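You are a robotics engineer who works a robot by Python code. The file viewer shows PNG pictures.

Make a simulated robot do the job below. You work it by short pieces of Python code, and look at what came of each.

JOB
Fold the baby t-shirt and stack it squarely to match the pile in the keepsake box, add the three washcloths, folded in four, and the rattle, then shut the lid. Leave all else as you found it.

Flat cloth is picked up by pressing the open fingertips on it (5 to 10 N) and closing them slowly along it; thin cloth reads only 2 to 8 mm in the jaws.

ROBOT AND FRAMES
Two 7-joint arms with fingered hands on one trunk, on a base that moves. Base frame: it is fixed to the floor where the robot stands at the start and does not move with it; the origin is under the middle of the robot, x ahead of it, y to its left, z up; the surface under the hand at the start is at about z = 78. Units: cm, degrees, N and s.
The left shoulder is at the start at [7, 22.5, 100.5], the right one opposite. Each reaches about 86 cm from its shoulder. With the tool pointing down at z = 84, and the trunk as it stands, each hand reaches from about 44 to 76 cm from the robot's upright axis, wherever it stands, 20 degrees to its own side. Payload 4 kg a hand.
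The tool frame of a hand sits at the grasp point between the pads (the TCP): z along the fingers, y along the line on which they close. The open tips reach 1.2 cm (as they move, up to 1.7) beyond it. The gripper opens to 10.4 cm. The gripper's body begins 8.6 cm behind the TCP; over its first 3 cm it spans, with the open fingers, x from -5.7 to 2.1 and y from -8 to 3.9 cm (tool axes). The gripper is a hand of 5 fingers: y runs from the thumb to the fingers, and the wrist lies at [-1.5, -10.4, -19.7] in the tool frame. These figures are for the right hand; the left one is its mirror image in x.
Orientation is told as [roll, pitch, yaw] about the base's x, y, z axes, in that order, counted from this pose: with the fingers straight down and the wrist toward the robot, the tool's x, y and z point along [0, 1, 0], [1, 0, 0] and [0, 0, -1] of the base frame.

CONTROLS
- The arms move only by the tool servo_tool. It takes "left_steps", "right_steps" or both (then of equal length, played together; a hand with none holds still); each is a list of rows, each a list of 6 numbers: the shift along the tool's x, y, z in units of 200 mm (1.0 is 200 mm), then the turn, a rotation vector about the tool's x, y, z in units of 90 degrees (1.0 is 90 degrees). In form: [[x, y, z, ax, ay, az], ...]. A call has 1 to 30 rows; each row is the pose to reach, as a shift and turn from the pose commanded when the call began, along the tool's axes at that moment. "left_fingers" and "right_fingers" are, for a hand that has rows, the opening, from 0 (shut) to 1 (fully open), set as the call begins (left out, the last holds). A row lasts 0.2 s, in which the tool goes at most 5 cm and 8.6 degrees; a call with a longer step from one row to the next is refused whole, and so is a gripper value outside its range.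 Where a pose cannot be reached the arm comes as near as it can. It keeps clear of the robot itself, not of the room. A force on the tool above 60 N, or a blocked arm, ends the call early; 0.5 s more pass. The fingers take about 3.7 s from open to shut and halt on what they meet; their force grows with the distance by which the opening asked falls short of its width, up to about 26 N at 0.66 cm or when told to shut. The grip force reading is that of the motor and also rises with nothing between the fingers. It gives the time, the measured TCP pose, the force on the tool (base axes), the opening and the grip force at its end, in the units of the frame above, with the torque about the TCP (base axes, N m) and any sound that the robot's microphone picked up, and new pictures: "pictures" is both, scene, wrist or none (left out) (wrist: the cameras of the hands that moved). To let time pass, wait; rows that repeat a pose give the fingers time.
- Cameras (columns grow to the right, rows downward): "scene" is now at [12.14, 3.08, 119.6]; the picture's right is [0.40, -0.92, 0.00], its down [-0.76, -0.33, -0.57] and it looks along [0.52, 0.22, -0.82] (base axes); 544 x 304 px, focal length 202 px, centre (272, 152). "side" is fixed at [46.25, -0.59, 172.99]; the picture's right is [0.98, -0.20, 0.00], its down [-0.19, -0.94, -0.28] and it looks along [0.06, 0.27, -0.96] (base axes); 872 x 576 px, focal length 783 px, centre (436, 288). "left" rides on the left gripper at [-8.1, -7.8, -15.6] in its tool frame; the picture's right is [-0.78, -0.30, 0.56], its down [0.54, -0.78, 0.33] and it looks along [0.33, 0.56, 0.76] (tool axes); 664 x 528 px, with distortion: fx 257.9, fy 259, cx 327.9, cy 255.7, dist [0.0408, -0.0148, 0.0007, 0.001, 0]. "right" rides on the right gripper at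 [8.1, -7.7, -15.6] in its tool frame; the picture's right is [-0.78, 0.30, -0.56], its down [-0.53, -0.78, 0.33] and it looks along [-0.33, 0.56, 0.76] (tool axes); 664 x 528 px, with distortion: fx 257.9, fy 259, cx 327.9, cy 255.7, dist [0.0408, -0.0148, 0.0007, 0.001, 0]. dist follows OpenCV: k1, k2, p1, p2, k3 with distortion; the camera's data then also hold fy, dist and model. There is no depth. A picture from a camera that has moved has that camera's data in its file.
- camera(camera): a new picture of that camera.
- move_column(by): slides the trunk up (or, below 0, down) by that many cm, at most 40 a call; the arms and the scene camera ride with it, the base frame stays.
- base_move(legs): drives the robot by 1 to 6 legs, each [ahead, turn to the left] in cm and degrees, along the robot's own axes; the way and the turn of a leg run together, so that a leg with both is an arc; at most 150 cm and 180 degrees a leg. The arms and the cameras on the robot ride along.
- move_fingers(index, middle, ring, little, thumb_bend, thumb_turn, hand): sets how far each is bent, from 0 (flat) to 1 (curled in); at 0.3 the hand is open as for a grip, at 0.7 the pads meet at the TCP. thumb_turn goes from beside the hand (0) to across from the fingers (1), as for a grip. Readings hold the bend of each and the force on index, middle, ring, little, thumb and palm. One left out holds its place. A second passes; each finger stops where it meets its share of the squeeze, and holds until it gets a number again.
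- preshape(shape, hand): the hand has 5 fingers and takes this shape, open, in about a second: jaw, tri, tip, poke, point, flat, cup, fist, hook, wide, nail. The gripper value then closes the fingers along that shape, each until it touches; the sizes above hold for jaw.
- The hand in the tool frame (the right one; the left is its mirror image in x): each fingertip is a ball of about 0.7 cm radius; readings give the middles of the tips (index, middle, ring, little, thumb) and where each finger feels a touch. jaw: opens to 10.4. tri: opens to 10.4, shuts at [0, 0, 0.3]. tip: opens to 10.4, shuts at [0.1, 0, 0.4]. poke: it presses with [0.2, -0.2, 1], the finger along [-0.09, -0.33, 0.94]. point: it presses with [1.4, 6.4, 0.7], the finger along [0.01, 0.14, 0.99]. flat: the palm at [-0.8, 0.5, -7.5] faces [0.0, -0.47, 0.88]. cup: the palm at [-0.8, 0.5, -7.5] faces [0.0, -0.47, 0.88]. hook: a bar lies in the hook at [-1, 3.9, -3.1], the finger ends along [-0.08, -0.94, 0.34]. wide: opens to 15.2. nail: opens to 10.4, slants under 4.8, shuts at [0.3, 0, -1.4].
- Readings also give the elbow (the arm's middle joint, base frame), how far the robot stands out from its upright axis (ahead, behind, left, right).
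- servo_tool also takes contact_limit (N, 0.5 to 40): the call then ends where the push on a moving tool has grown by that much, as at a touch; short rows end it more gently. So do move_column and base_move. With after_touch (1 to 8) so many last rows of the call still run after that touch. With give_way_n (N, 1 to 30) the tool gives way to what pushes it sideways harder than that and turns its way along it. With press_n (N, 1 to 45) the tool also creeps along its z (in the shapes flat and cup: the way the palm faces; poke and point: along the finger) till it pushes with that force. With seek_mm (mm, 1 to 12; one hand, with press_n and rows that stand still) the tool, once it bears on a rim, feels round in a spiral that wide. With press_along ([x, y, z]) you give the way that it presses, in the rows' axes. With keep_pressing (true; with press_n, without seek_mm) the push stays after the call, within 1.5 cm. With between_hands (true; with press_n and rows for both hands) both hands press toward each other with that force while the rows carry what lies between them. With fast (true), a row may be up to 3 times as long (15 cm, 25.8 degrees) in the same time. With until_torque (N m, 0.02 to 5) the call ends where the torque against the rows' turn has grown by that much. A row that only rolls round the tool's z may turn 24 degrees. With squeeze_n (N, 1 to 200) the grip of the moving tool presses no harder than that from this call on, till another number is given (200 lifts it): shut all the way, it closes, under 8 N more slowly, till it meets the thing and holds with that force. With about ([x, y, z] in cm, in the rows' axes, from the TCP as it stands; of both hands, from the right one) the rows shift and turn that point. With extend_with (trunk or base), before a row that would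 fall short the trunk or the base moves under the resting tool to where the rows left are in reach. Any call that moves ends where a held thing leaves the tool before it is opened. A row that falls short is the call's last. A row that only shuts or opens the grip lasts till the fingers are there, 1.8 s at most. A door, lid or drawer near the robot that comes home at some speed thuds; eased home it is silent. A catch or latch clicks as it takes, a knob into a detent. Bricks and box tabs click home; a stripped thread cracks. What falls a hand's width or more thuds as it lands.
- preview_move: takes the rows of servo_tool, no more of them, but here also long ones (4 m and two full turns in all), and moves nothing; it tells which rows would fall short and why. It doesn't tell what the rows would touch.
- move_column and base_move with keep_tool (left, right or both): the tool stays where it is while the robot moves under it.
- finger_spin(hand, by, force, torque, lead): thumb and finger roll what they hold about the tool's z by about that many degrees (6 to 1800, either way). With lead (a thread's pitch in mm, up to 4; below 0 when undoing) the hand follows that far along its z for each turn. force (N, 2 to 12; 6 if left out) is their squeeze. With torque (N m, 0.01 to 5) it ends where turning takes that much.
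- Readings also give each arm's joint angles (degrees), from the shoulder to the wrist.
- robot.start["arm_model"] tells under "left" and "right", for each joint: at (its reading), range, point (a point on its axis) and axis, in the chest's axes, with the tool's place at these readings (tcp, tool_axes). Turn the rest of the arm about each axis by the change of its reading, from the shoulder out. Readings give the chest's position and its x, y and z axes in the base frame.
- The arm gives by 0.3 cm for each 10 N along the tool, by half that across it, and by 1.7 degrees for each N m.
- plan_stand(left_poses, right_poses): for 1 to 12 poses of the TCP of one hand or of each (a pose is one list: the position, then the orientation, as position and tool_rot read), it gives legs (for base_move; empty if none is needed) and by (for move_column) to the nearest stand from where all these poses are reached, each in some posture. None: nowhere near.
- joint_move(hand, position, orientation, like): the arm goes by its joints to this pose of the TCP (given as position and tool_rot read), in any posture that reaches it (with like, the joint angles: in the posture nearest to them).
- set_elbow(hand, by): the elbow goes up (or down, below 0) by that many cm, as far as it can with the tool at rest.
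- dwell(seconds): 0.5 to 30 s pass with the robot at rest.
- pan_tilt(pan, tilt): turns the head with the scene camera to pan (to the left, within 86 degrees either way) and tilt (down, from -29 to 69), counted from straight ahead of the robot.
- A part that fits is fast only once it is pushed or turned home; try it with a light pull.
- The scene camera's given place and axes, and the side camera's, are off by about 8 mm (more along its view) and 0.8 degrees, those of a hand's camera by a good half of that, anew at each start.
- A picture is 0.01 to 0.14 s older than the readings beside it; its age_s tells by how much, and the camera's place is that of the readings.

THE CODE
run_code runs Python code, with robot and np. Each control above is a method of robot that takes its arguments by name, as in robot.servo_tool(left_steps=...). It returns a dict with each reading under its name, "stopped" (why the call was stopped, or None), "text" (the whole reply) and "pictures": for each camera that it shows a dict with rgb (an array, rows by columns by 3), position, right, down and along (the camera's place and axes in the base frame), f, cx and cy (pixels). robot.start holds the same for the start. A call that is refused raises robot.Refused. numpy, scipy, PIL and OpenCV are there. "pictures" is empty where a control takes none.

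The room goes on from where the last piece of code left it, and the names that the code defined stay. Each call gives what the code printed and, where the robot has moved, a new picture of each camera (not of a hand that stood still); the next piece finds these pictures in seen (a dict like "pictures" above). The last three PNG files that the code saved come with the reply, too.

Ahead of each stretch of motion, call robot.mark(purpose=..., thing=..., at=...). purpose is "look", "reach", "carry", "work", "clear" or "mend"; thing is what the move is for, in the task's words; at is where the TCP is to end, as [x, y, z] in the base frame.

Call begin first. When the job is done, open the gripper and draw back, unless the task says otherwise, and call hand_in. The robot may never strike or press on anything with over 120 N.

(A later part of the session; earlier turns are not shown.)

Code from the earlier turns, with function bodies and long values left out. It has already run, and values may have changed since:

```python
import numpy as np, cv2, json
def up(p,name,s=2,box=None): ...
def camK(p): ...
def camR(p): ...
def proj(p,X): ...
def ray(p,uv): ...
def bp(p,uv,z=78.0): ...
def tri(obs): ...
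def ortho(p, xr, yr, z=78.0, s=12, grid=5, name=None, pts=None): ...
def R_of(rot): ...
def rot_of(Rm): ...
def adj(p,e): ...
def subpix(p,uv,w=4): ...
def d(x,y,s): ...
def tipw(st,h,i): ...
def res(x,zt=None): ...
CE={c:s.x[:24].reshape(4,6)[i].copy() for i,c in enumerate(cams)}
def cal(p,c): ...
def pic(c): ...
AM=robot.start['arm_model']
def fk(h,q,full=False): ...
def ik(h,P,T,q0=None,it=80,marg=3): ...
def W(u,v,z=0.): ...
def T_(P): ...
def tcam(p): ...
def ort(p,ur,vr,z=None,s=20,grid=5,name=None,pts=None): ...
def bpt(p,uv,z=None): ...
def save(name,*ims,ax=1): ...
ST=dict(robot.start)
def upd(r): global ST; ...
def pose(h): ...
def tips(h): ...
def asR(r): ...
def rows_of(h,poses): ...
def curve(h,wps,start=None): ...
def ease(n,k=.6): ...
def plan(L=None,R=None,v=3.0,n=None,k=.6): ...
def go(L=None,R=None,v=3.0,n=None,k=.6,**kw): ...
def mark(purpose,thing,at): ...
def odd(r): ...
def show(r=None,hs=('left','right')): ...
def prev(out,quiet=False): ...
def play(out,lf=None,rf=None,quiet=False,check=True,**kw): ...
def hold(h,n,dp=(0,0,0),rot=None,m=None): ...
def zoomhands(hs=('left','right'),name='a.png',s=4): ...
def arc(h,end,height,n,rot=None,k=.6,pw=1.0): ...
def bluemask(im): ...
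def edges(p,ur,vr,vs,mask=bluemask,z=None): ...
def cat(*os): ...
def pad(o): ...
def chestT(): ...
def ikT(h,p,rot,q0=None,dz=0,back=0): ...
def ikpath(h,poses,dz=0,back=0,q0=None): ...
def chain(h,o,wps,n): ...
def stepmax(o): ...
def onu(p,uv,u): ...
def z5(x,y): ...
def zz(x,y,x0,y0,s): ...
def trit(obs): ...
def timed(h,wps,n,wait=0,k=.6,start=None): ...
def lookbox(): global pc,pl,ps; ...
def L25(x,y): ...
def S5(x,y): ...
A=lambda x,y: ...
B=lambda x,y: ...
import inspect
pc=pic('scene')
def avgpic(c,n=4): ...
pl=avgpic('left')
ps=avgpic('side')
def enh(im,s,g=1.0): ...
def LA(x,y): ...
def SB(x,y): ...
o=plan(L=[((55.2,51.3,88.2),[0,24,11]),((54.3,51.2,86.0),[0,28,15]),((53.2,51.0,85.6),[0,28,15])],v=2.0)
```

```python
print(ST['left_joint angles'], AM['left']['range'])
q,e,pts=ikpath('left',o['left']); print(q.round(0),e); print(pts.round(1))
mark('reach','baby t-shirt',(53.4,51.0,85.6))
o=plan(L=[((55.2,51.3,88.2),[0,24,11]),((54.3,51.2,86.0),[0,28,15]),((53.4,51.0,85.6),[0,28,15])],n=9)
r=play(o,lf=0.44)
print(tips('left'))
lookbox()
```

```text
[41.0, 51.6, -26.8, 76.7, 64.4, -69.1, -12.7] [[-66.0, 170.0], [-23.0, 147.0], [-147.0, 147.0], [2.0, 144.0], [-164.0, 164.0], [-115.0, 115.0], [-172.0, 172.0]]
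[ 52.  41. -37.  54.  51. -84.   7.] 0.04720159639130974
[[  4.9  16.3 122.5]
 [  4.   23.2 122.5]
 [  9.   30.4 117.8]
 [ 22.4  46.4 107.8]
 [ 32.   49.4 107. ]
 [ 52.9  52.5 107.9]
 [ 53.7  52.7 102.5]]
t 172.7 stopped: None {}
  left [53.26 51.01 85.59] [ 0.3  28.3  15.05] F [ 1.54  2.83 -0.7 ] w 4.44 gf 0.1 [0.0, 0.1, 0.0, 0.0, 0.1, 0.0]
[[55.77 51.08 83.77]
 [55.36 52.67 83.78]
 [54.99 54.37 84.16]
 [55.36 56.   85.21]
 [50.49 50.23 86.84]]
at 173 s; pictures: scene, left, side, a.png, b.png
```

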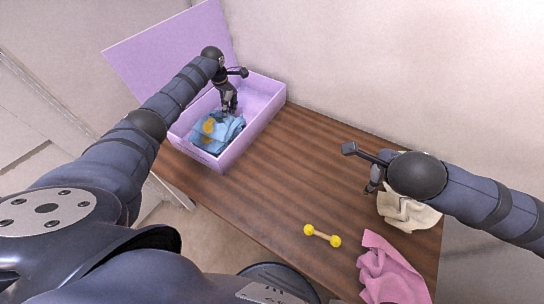

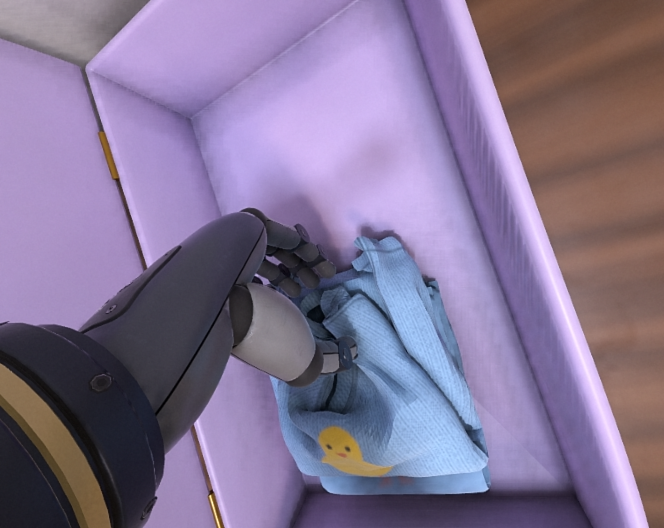

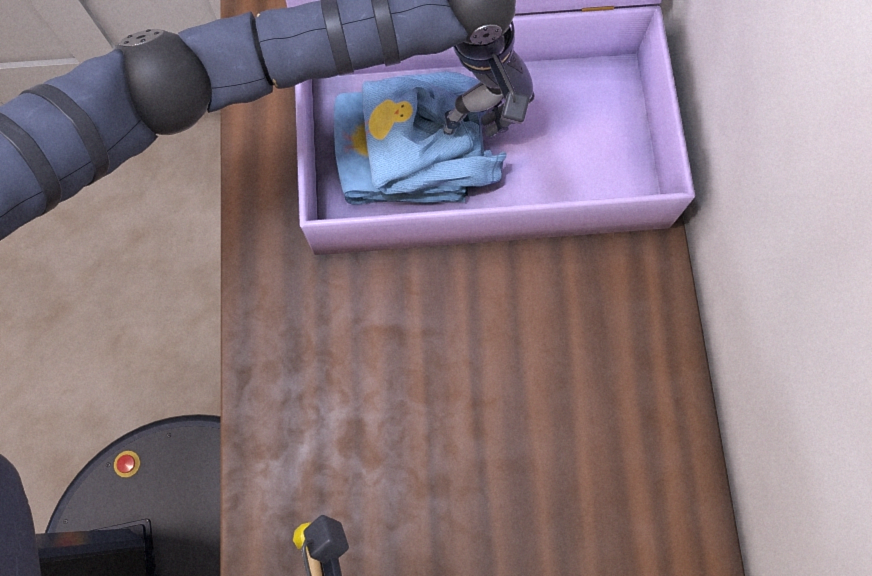

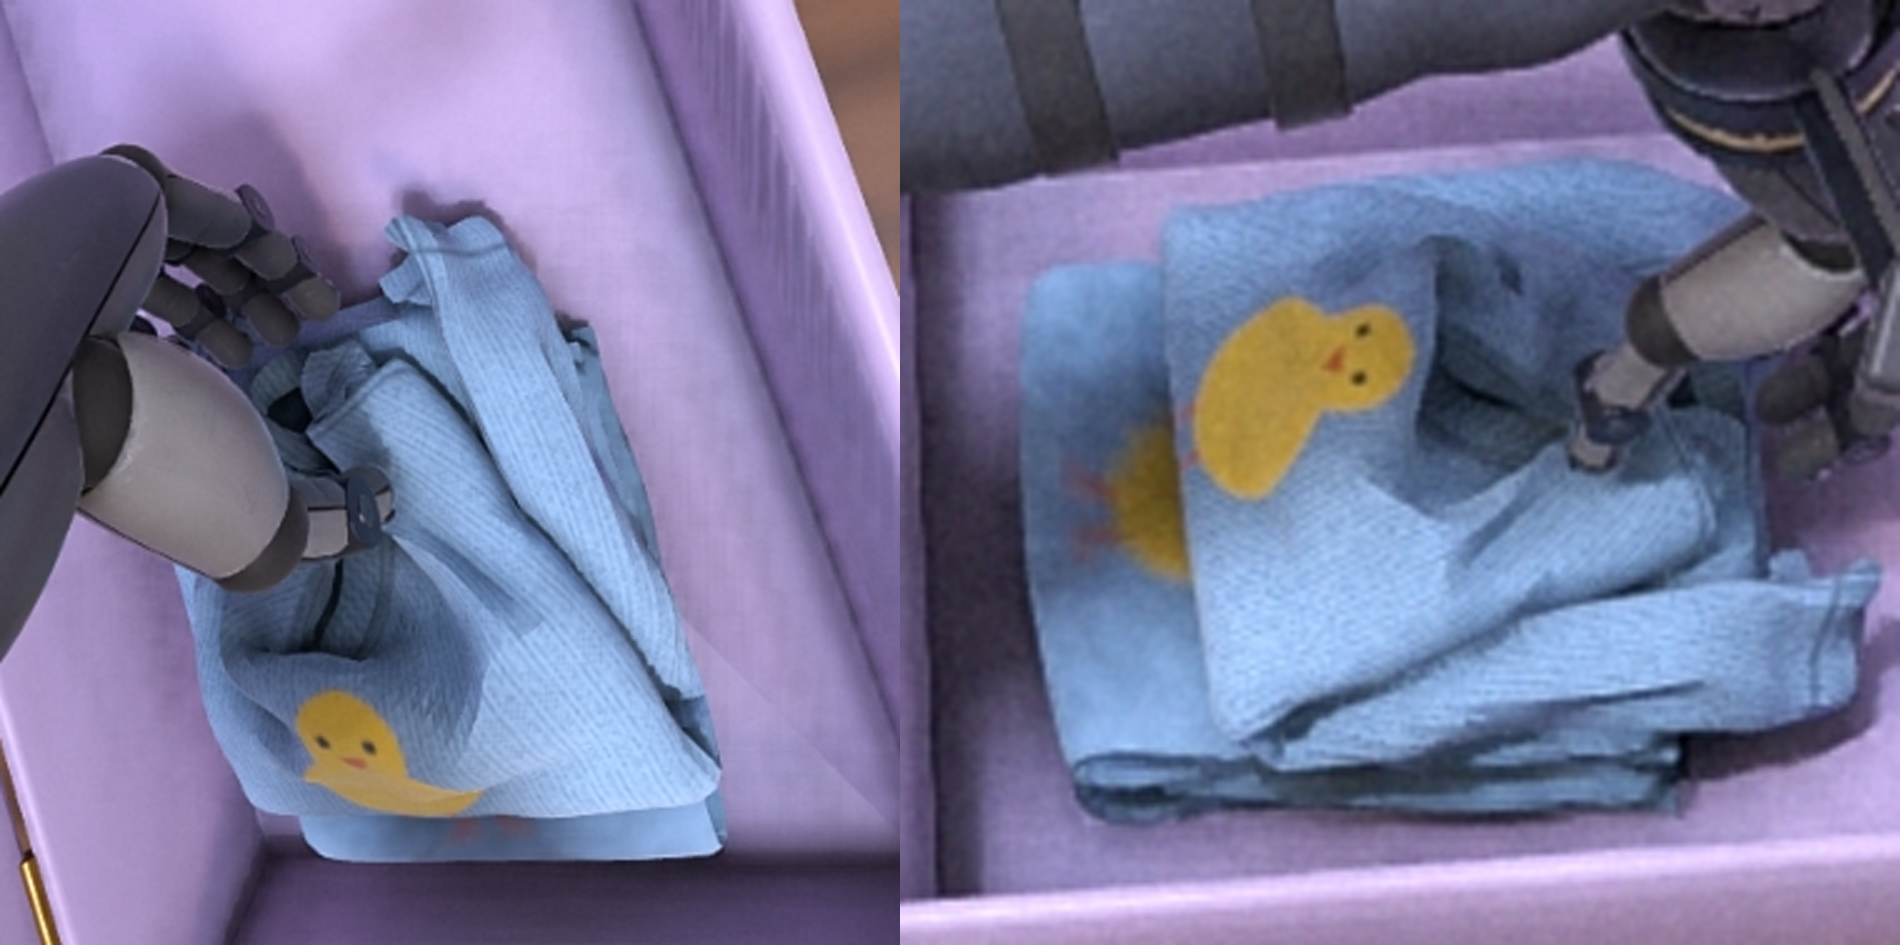

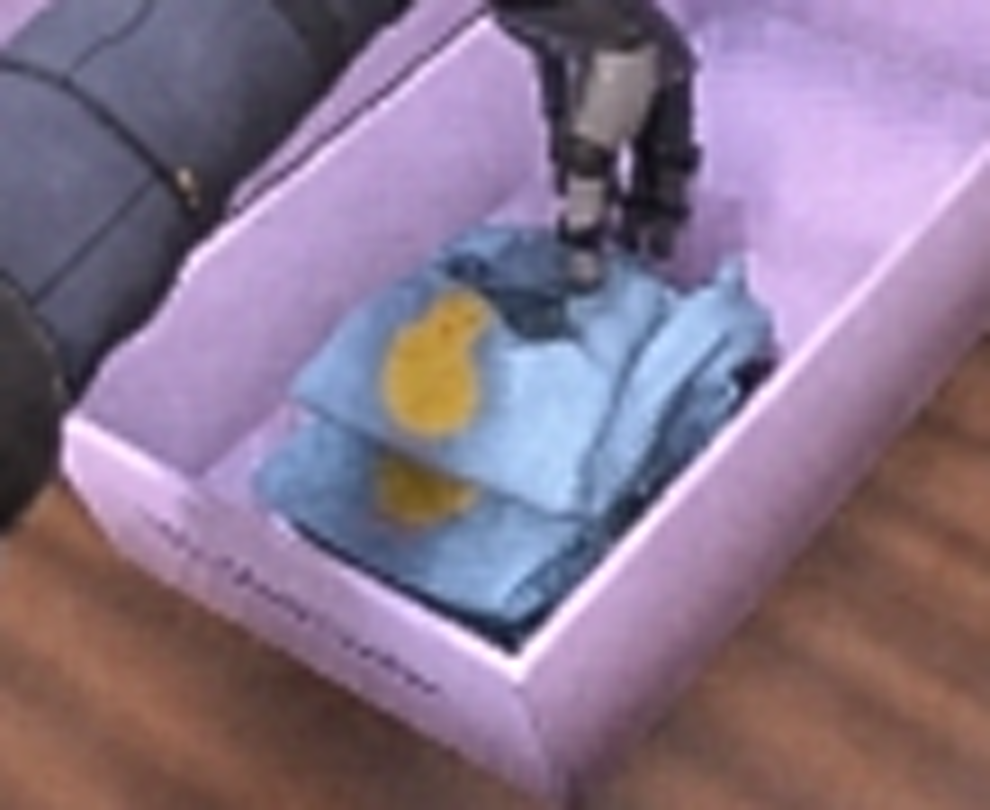

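```python
mark('reach','baby t-shirt',(51.5,50.6,85.0))
p0,R0=pose('left')
seq=[(-.5,-.1,-.15),(-1.1,-.2,-.25),(-1.55,-.3,-.3),(-1.8,-.4,-.35),(-1.85,-.4,-.45),(-1.85,-.4,-.5),(-1.85,-.4,-.55),(-1.85,-.4,-.58),(-1.85,-.4,-.6)]
r=play({'left':[(p0+np.array(s_),R0) for s_ in seq]},lf=0)
print(tips('left'))
def lookL(s=4,box=(270,220,520,500)):
    global pl,ps,pc
    pl=pic('left');ps=pic('side');pc=pic('scene')
    save('a.png',enh(pl['rgb'][box[1]:box[3],box[0]:box[2]],s,0.7))
    save('b.png',enh(ps['rgb'][60:215,325:540],6,0.8))
lookL()
```

```text
t 174.9 stopped: None {}
  left [51.5  50.61 85.03] [ 0.3  28.3  14.95] F [1.97 3.39 0.7 ] w 0.0 gf 25.7 [0.0, 0.1, 0.1, 0.0, 0.0, 0.0]
[[51.75 50.16 84.41]
 [51.3  51.74 84.41]
 [50.78 53.35 85.02]
 [51.14 54.96 86.06]
 [50.38 50.35 85.23]]
at 175 s; pictures: scene, left, side, a.png, b.png
```

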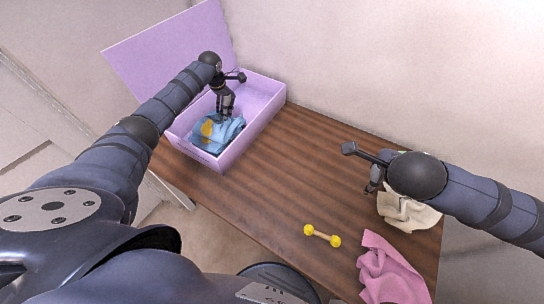

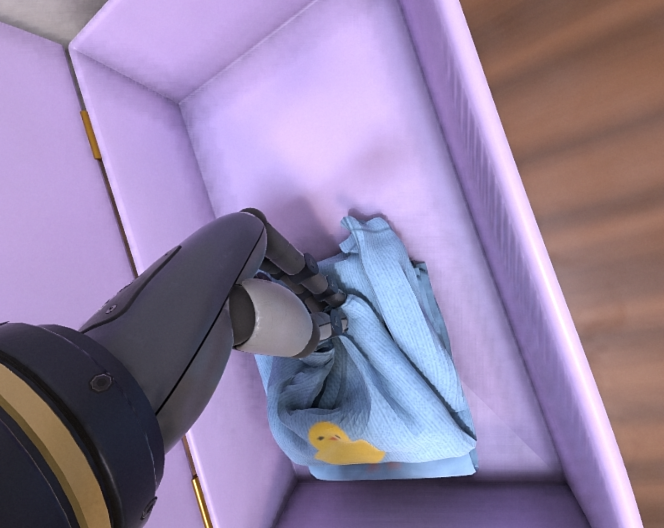

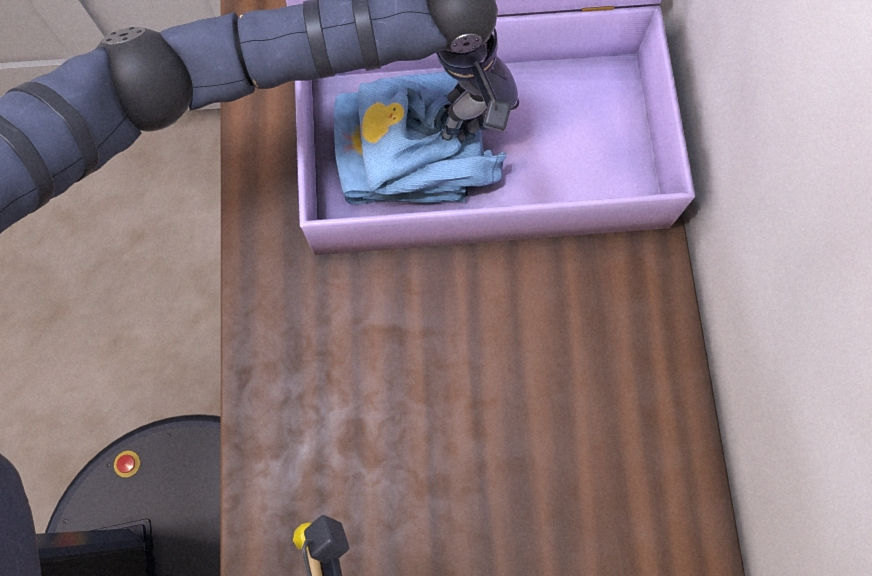

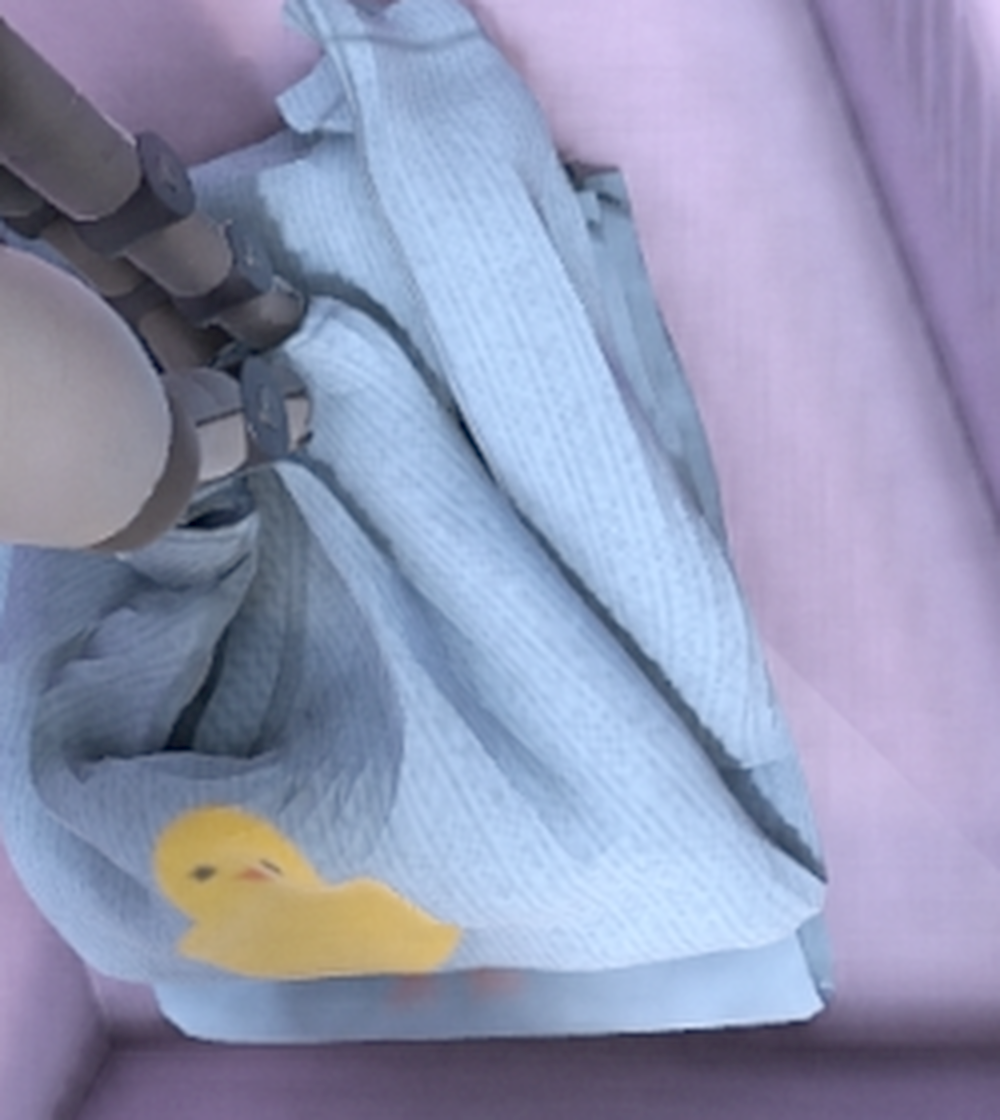

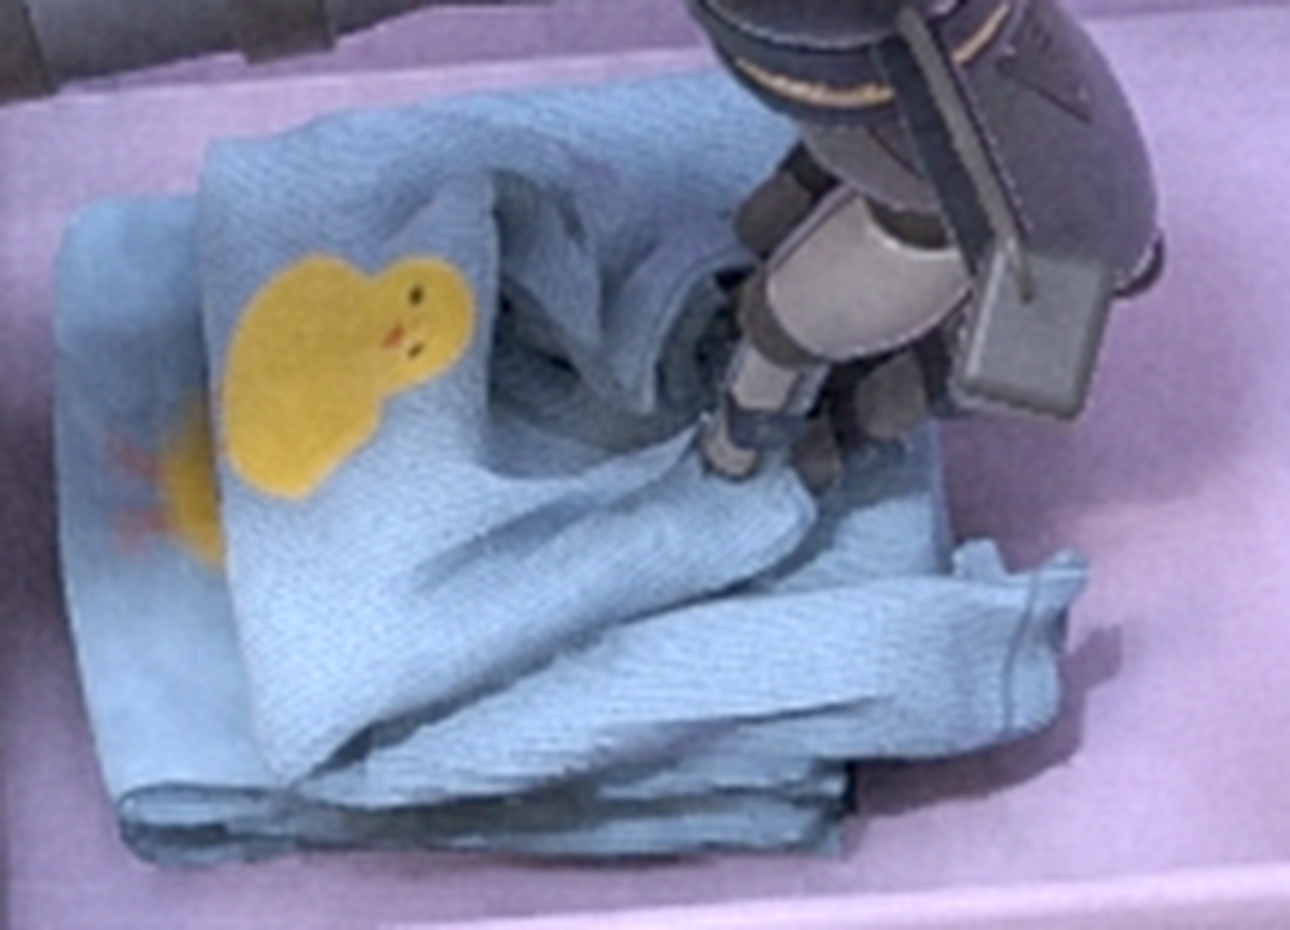

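```python
mark('work','baby t-shirt',(54.7,46.5,85.8))
o=plan(L=[((52.2,50.2,87.0),[0,28,13]),((54.0,47.9,87.4),[0,28,3]),((54.7,46.5,85.8),[0,28,-4])],n=9)
r=play(o)
print(tips('left'))
lookL(box=(220,220,520,528))
```

```text
t 177.0 stopped: None {}
  left [54.66 46.58 85.75] [ 0.   28.1  -3.85] F [0.54 3.5  0.  ] w 0.0 gf 25.9 [0.0, 0.1, 0.0, 0.1, 0.0, 0.1]
[[54.76 45.85 85.12]
 [54.88 47.4  85.16]
 [54.86 49.4  85.72]
 [55.72 50.82 86.76]
 [53.62 46.56 85.89]]
at 178 s; pictures: scene, left, side, a.png, b.png
```

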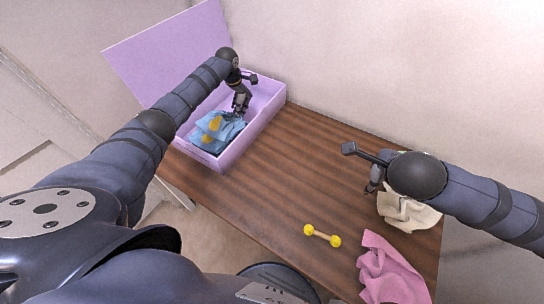

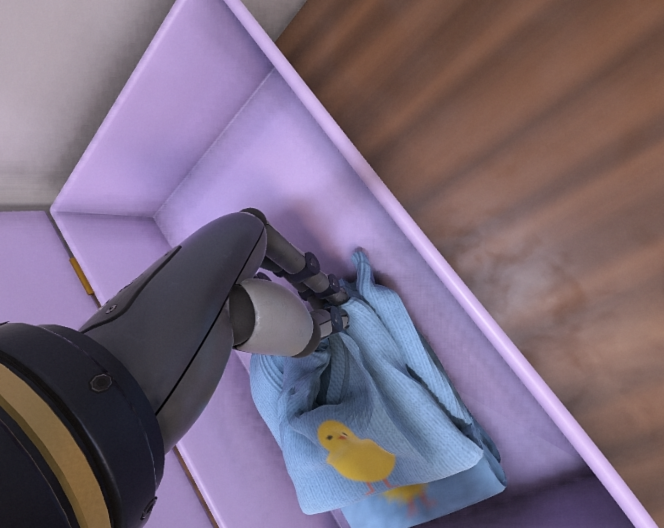

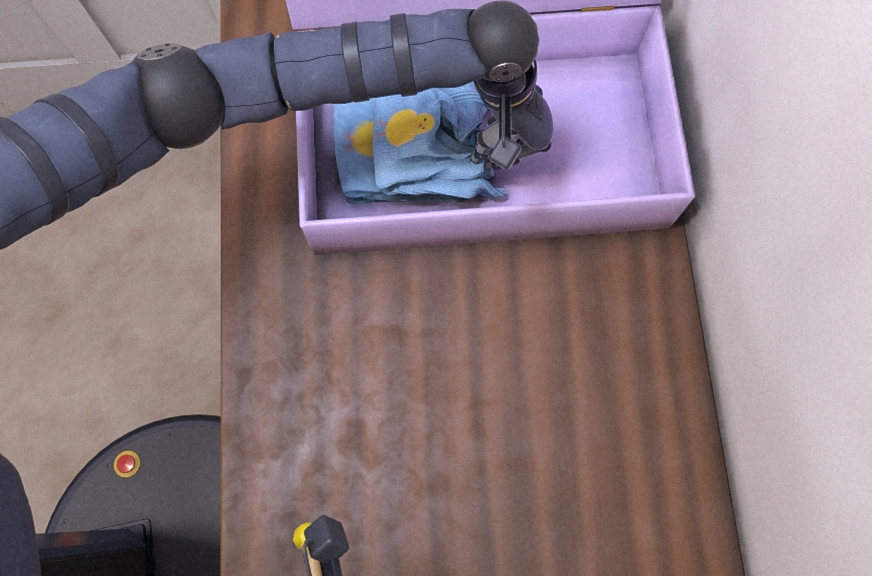

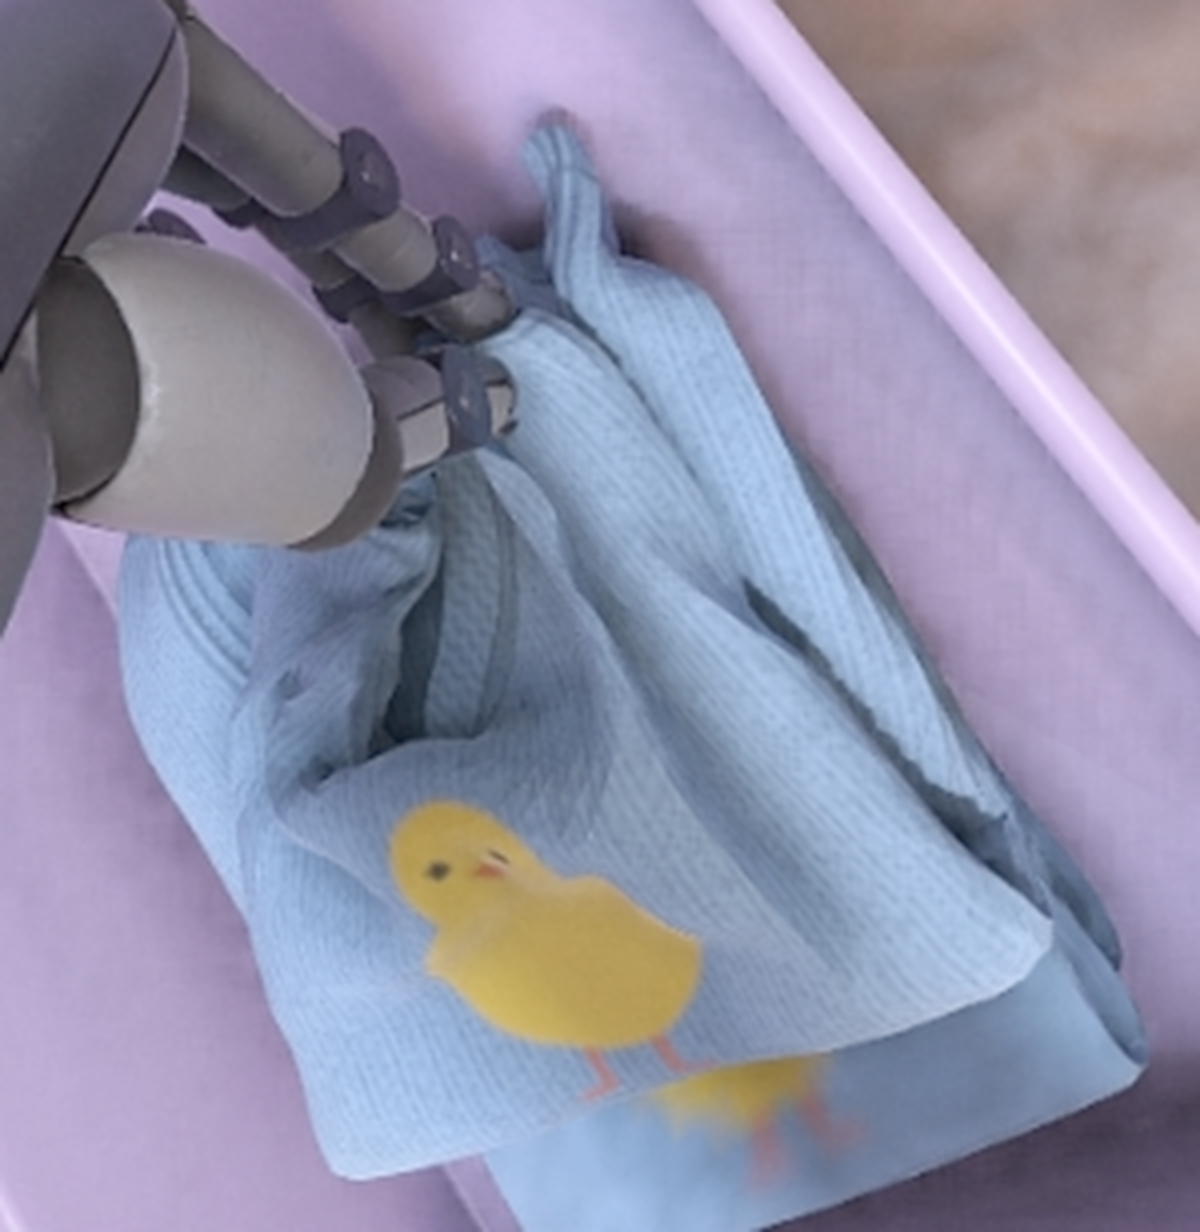

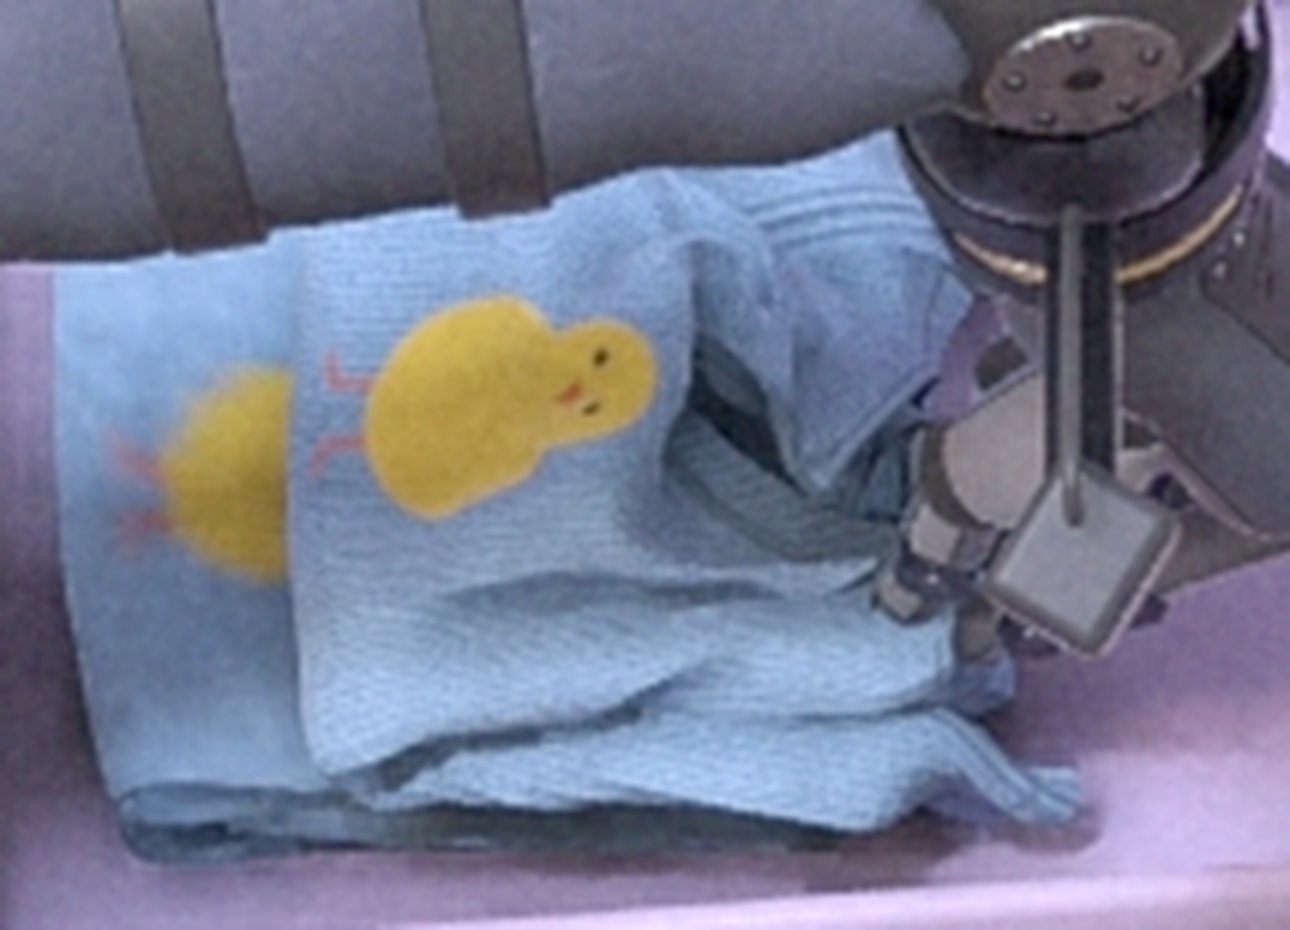

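```python
mark('reach','baby t-shirt',(56.5,52.0,89.5))
p0,R0=pose('left')
o={'left':[(p0+np.array(s_),R0) for s_ in [(0,0,0),(0.05,0,0.05),(0.2,0,0.3),(0.5,0,0.9)]]+timed('left',[((56.2,48.0,88.8),[0,27,-8]),((56.5,52.0,89.5),[0,26,-18])],6,start=(p0+np.array((0.5,0,0.9)),R0))}
r=play(o,lf=0.44)
print(tips('left'))
lookL(box=(220,220,520,528))
```

```text
t 181.4 stopped: None {}
  left [56.55 51.99 89.48] [ -0.1   25.8  -18.45] F [1.05 3.47 0.4 ] w 4.57 gf 0.1 [0.0, 0.0, 0.0, 0.0, 0.1, 0.0]
[[58.77 50.59 87.79]
 [59.34 52.18 87.84]
 [60.05 53.62 88.15]
 [61.19 54.81 89.11]
 [53.78 52.9  90.59]]
at 181 s; pictures: scene, left, side, a.png, b.png
```

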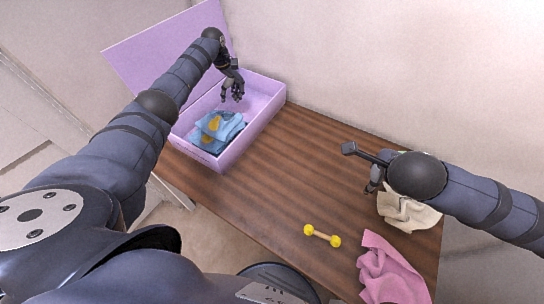

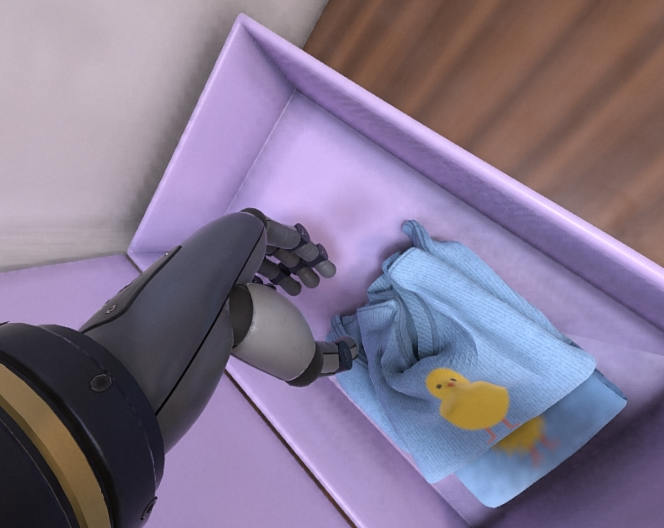

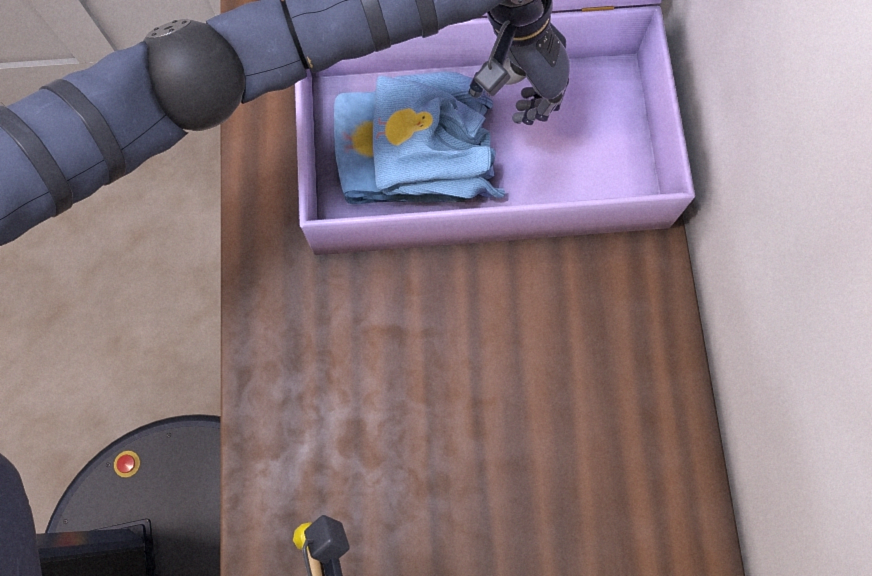

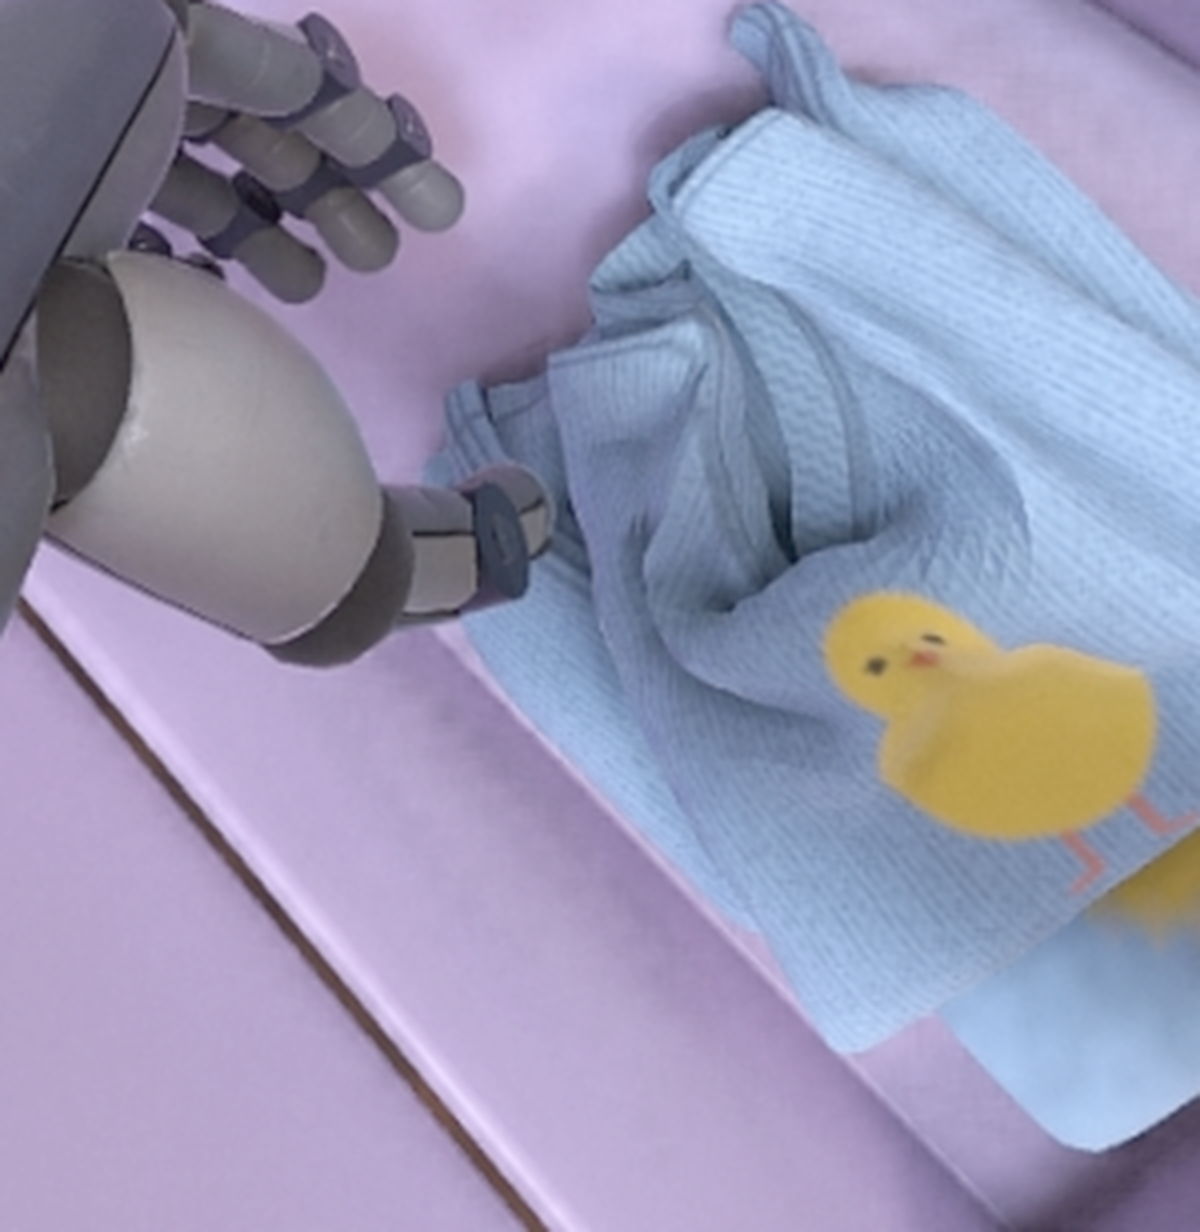

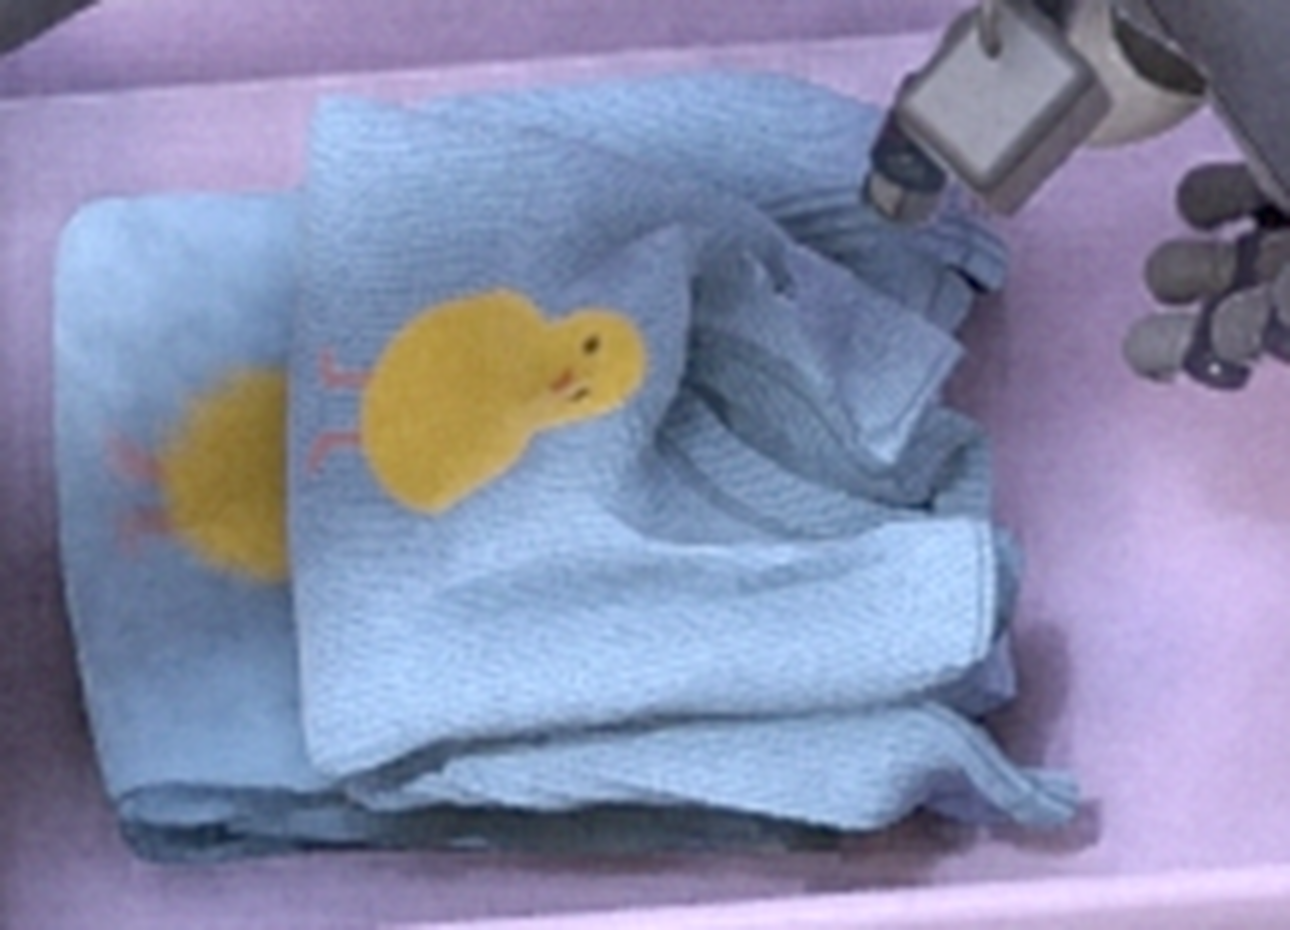

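```python
def LA(x,y): return (pl,zz(x,y,220,220,4))
def SB(x,y): return (ps,zz(x,y,325,60,6))
for nm,a,b in [('ltip',(705,315),(890,465)),('lout',(550,355),(963,350)),('rtip',(675,212),(990,520)),('rout',(778,110),(985,660)),('under',(592,285),(975,425)),('lhem',(468,380),(1000,285)),
               ('lfold',(848,1052),(320,98)),('beak',(922,658),(565,382)),('hemtip',(755,10),(1078,795)),('dome',(660,640),(688,228)),('collar',(800,555),(690,385)),('foot',(1075,890),(325,352))]:
    print(nm,trit([LA(*a),SB(*b)]))
save('a.png',enh(pl['rgb'][230:400,320:480],8,0.7))
```

```text
ltip (array([53.3 , 49.23, 86.38]), [[-0.5, -1.0], [-0.6, -0.3]])
lout (array([55.18, 52.65, 84.59]), [[-0.7, -1.1], [-0.8, -0.2]])
rtip (array([55.14, 48.16, 85.75]), [[-1.8, -2.0], [-1.7, -0.2]])
rout (array([54.88, 45.4 , 85.01]), [[-1.4, -1.4], [-1.3, -0.1]])
under (array([55.33, 50.75, 84.83]), [[-0.1, -0.1], [-0.1, -0.0]])
lhem (array([56.63, 56.38, 80.36]), [[-0.4, -0.4], [-0.5, -0.0]])
lfold (array([42.26, 58.98, 85.38]), [[-0.8, 1.0], [-0.0, 0.8]])
beak (array([46.9 , 51.18, 87.18]), [[0.1, -0.7], [-0.2, -0.4]])
hemtip (array([56.99, 44.08, 80.69]), [[-1.4, -1.0], [-1.3, 0.1]])
dome (array([49.73, 55.17, 85.83]), [[-0.1, 0.1], [0.0, 0.1]])
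collar (array([49.35, 51.28, 86.79]), [[0.3, -2.9], [-0.9, -1.4]])
foot (array([42.04, 53.14, 85.42]), [[0.1, -0.1], [-0.0, -0.1]])
at 181 s; pictures: a.png
```

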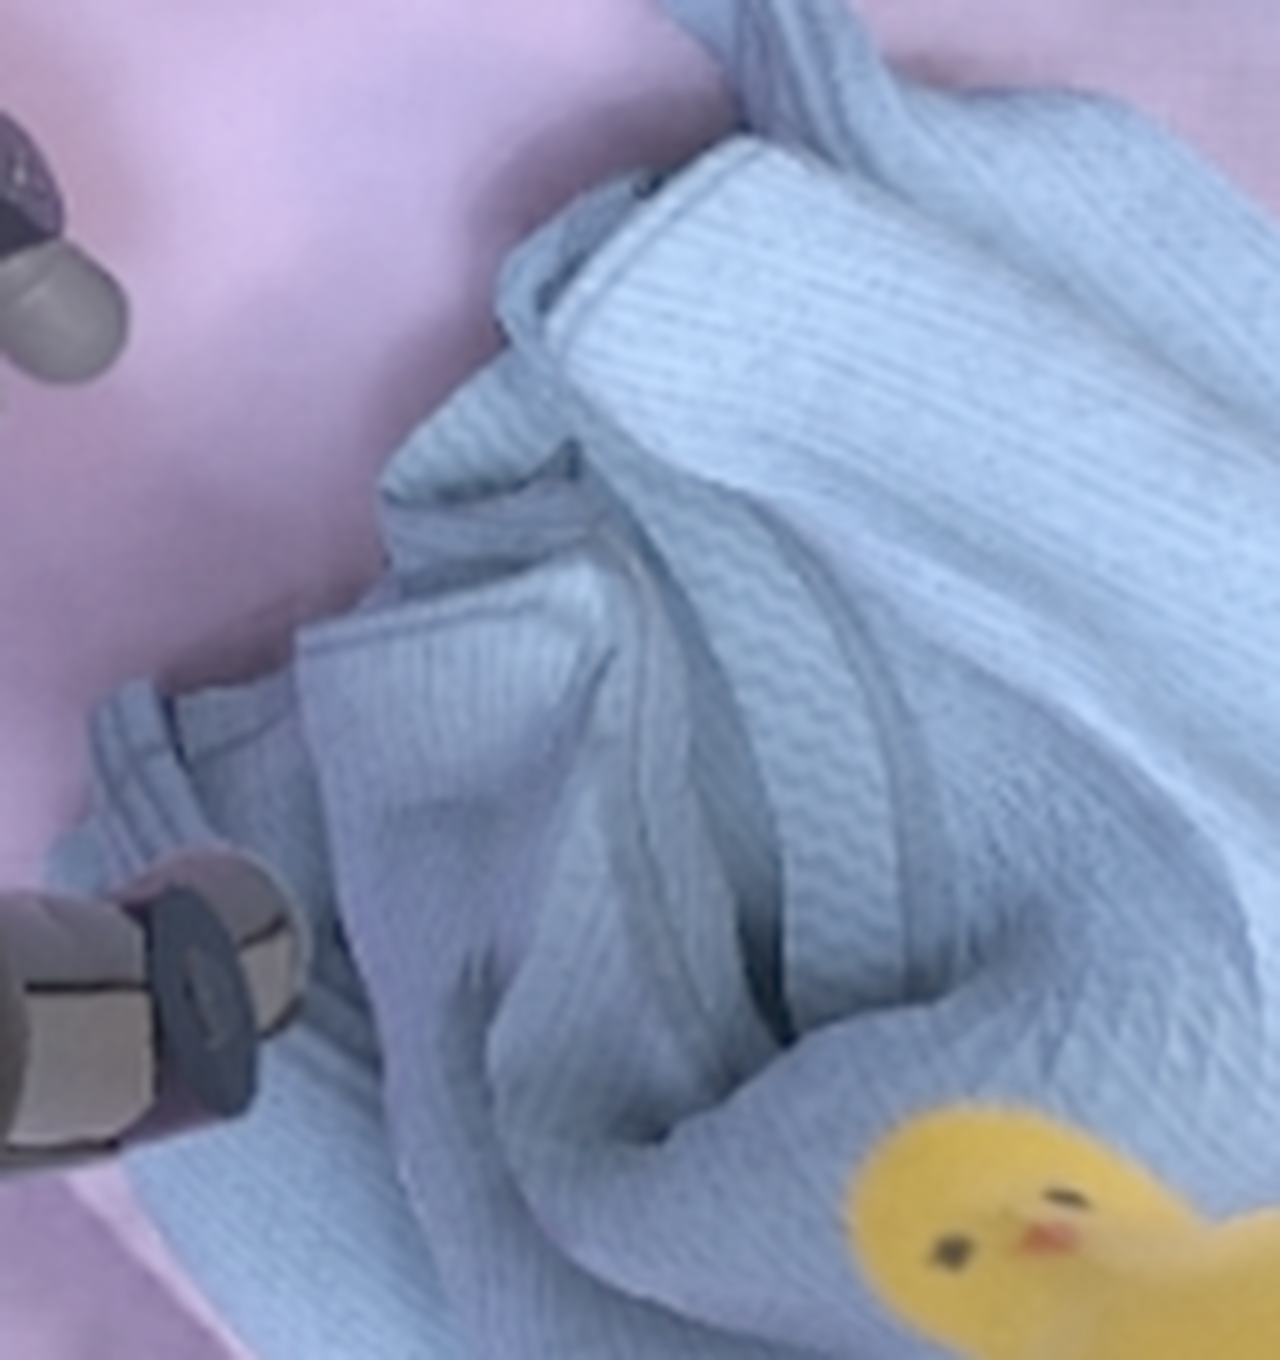

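```python
print(r['text'][:2500])
print([k for k in ST])
print(CE)
```

```text
t: 181.4
left_position: [62.89, 44.11, 89.48]
left_tool_rot: [-0.1, 25.8, -26.0]
left_wrist_force: [1.5, 3.3, 0.4]
left_wrist_torque: [-0.6, 0.2, 0.01]
left_grip_width: 4.57
left_finger_force: 0.1
left_shape: jaw
left_bend: [0.52, 0.52, 0.52, 0.52, 0.52, 1.0]
left_finger forces: [0.0, 0.0, 0.0, 0.0, 0.1, 0.0]
left_fingertips: [[-0.62, 3.03, 0.41], [1.06, 3.04, 0.35], [2.65, 3.11, -0.03], [4.14, 3.32, -1.2], [-0.01, -3.11, 0.27]]
left_joint angles: [62.6, 35.7, -38.3, 40.7, 55.8, -84.1, -32.7]
left_elbow: [32.1, 40.8, 111.2]
right_position: [45.17, -10.03, 95.82]
right_tool_rot: [0.4, 0.1, -7.5]
right_wrist_force: [0.3, 0.6, -0.9]
right_wrist_torque: [-0.13, 0.02, -0.02]
right_grip_width: 6.41
right_finger_force: 0.1
right_shape: jaw
right_bend: [0.45, 0.45, 0.45, 0.45, 0.46, 1.0]
right_finger forces: [0.0, 0.0, 0.1, 0.1, 0.0, 0.0]
right_fingertips: [[0.59, 3.96, 0.45], [-1.14, 3.9, 0.29], [-2.7, 3.97, 0.09], [-4.27, 4.25, -1.16], [0.01, -4.02, 0.33]]
right_joint angles: [67.2, 37.6, -80.7, 129.5, 35.6, -99.8, 91.2]
right_elbow: [32.3, -41.1, 112.1]
left joints allow a turn about the tool's z of: [10.0, -110.0]
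trunk travel left (down, up): [-72.0, 22.0]
robot x, y, heading: [-0.17, -0.18, 0.1]
stands out: [71.0, 27.0, 50.0, 48.0]
chest position: [0.04, -0.0, 122.44]
chest axes: [[1.0, 0.0, -0.0003], [0.0, 1.0, 0.0], [0.0003, 0.0, 1.0]]
head pan, tilt: [23.3, 55.6]
['stopped', 'text', 't', 'left_position', 'left_tool_rot', 'left_wrist_force', 'left_wrist_torque', 'left_grip_width', 'left_finger_force', 'left_shape', 'left_bend', 'left_finger forces', 'left_fingertips', 'left_joint angles', 'left_elbow', 'right_position', 'right_tool_rot', 'right_wrist_force', 'right_wrist_torque', 'right_grip_width', 'right_finger_force', 'right_shape', 'right_bend', 'right_finger forces', 'right_fingertips', 'right_joint angles', 'right_elbow', 'trunk travel left (down, up)', 'robot x, y, heading', 'stands out', 'chest position', 'chest axes', 'head pan, tilt', 'pictures', 'arm_model', 'left hand out of reach, approached as far as the arm can', "left joints allow a turn about the tool's z of", "right joints allow a turn about the tool's z of", 'left_mean force', 'right_mean force', 'right_touch', 'left_touch']
{'side': array([-0.12, -0.05,  0.14,  0.  ,  0.1 , -0.24]), 'scene': array([-0.37, -0.93, -0.35, -0.6 ,  0.45,  0.3 ]), 'left': array([ 0.04,  0.07,  0.13,  0.11,  0.  , -0.06]), 'right': array([ 0.13,  0.08,  0.31,  0.04, -0.08,  0.06])}
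at 181 s; pictures: none, as the robot has not moved
```

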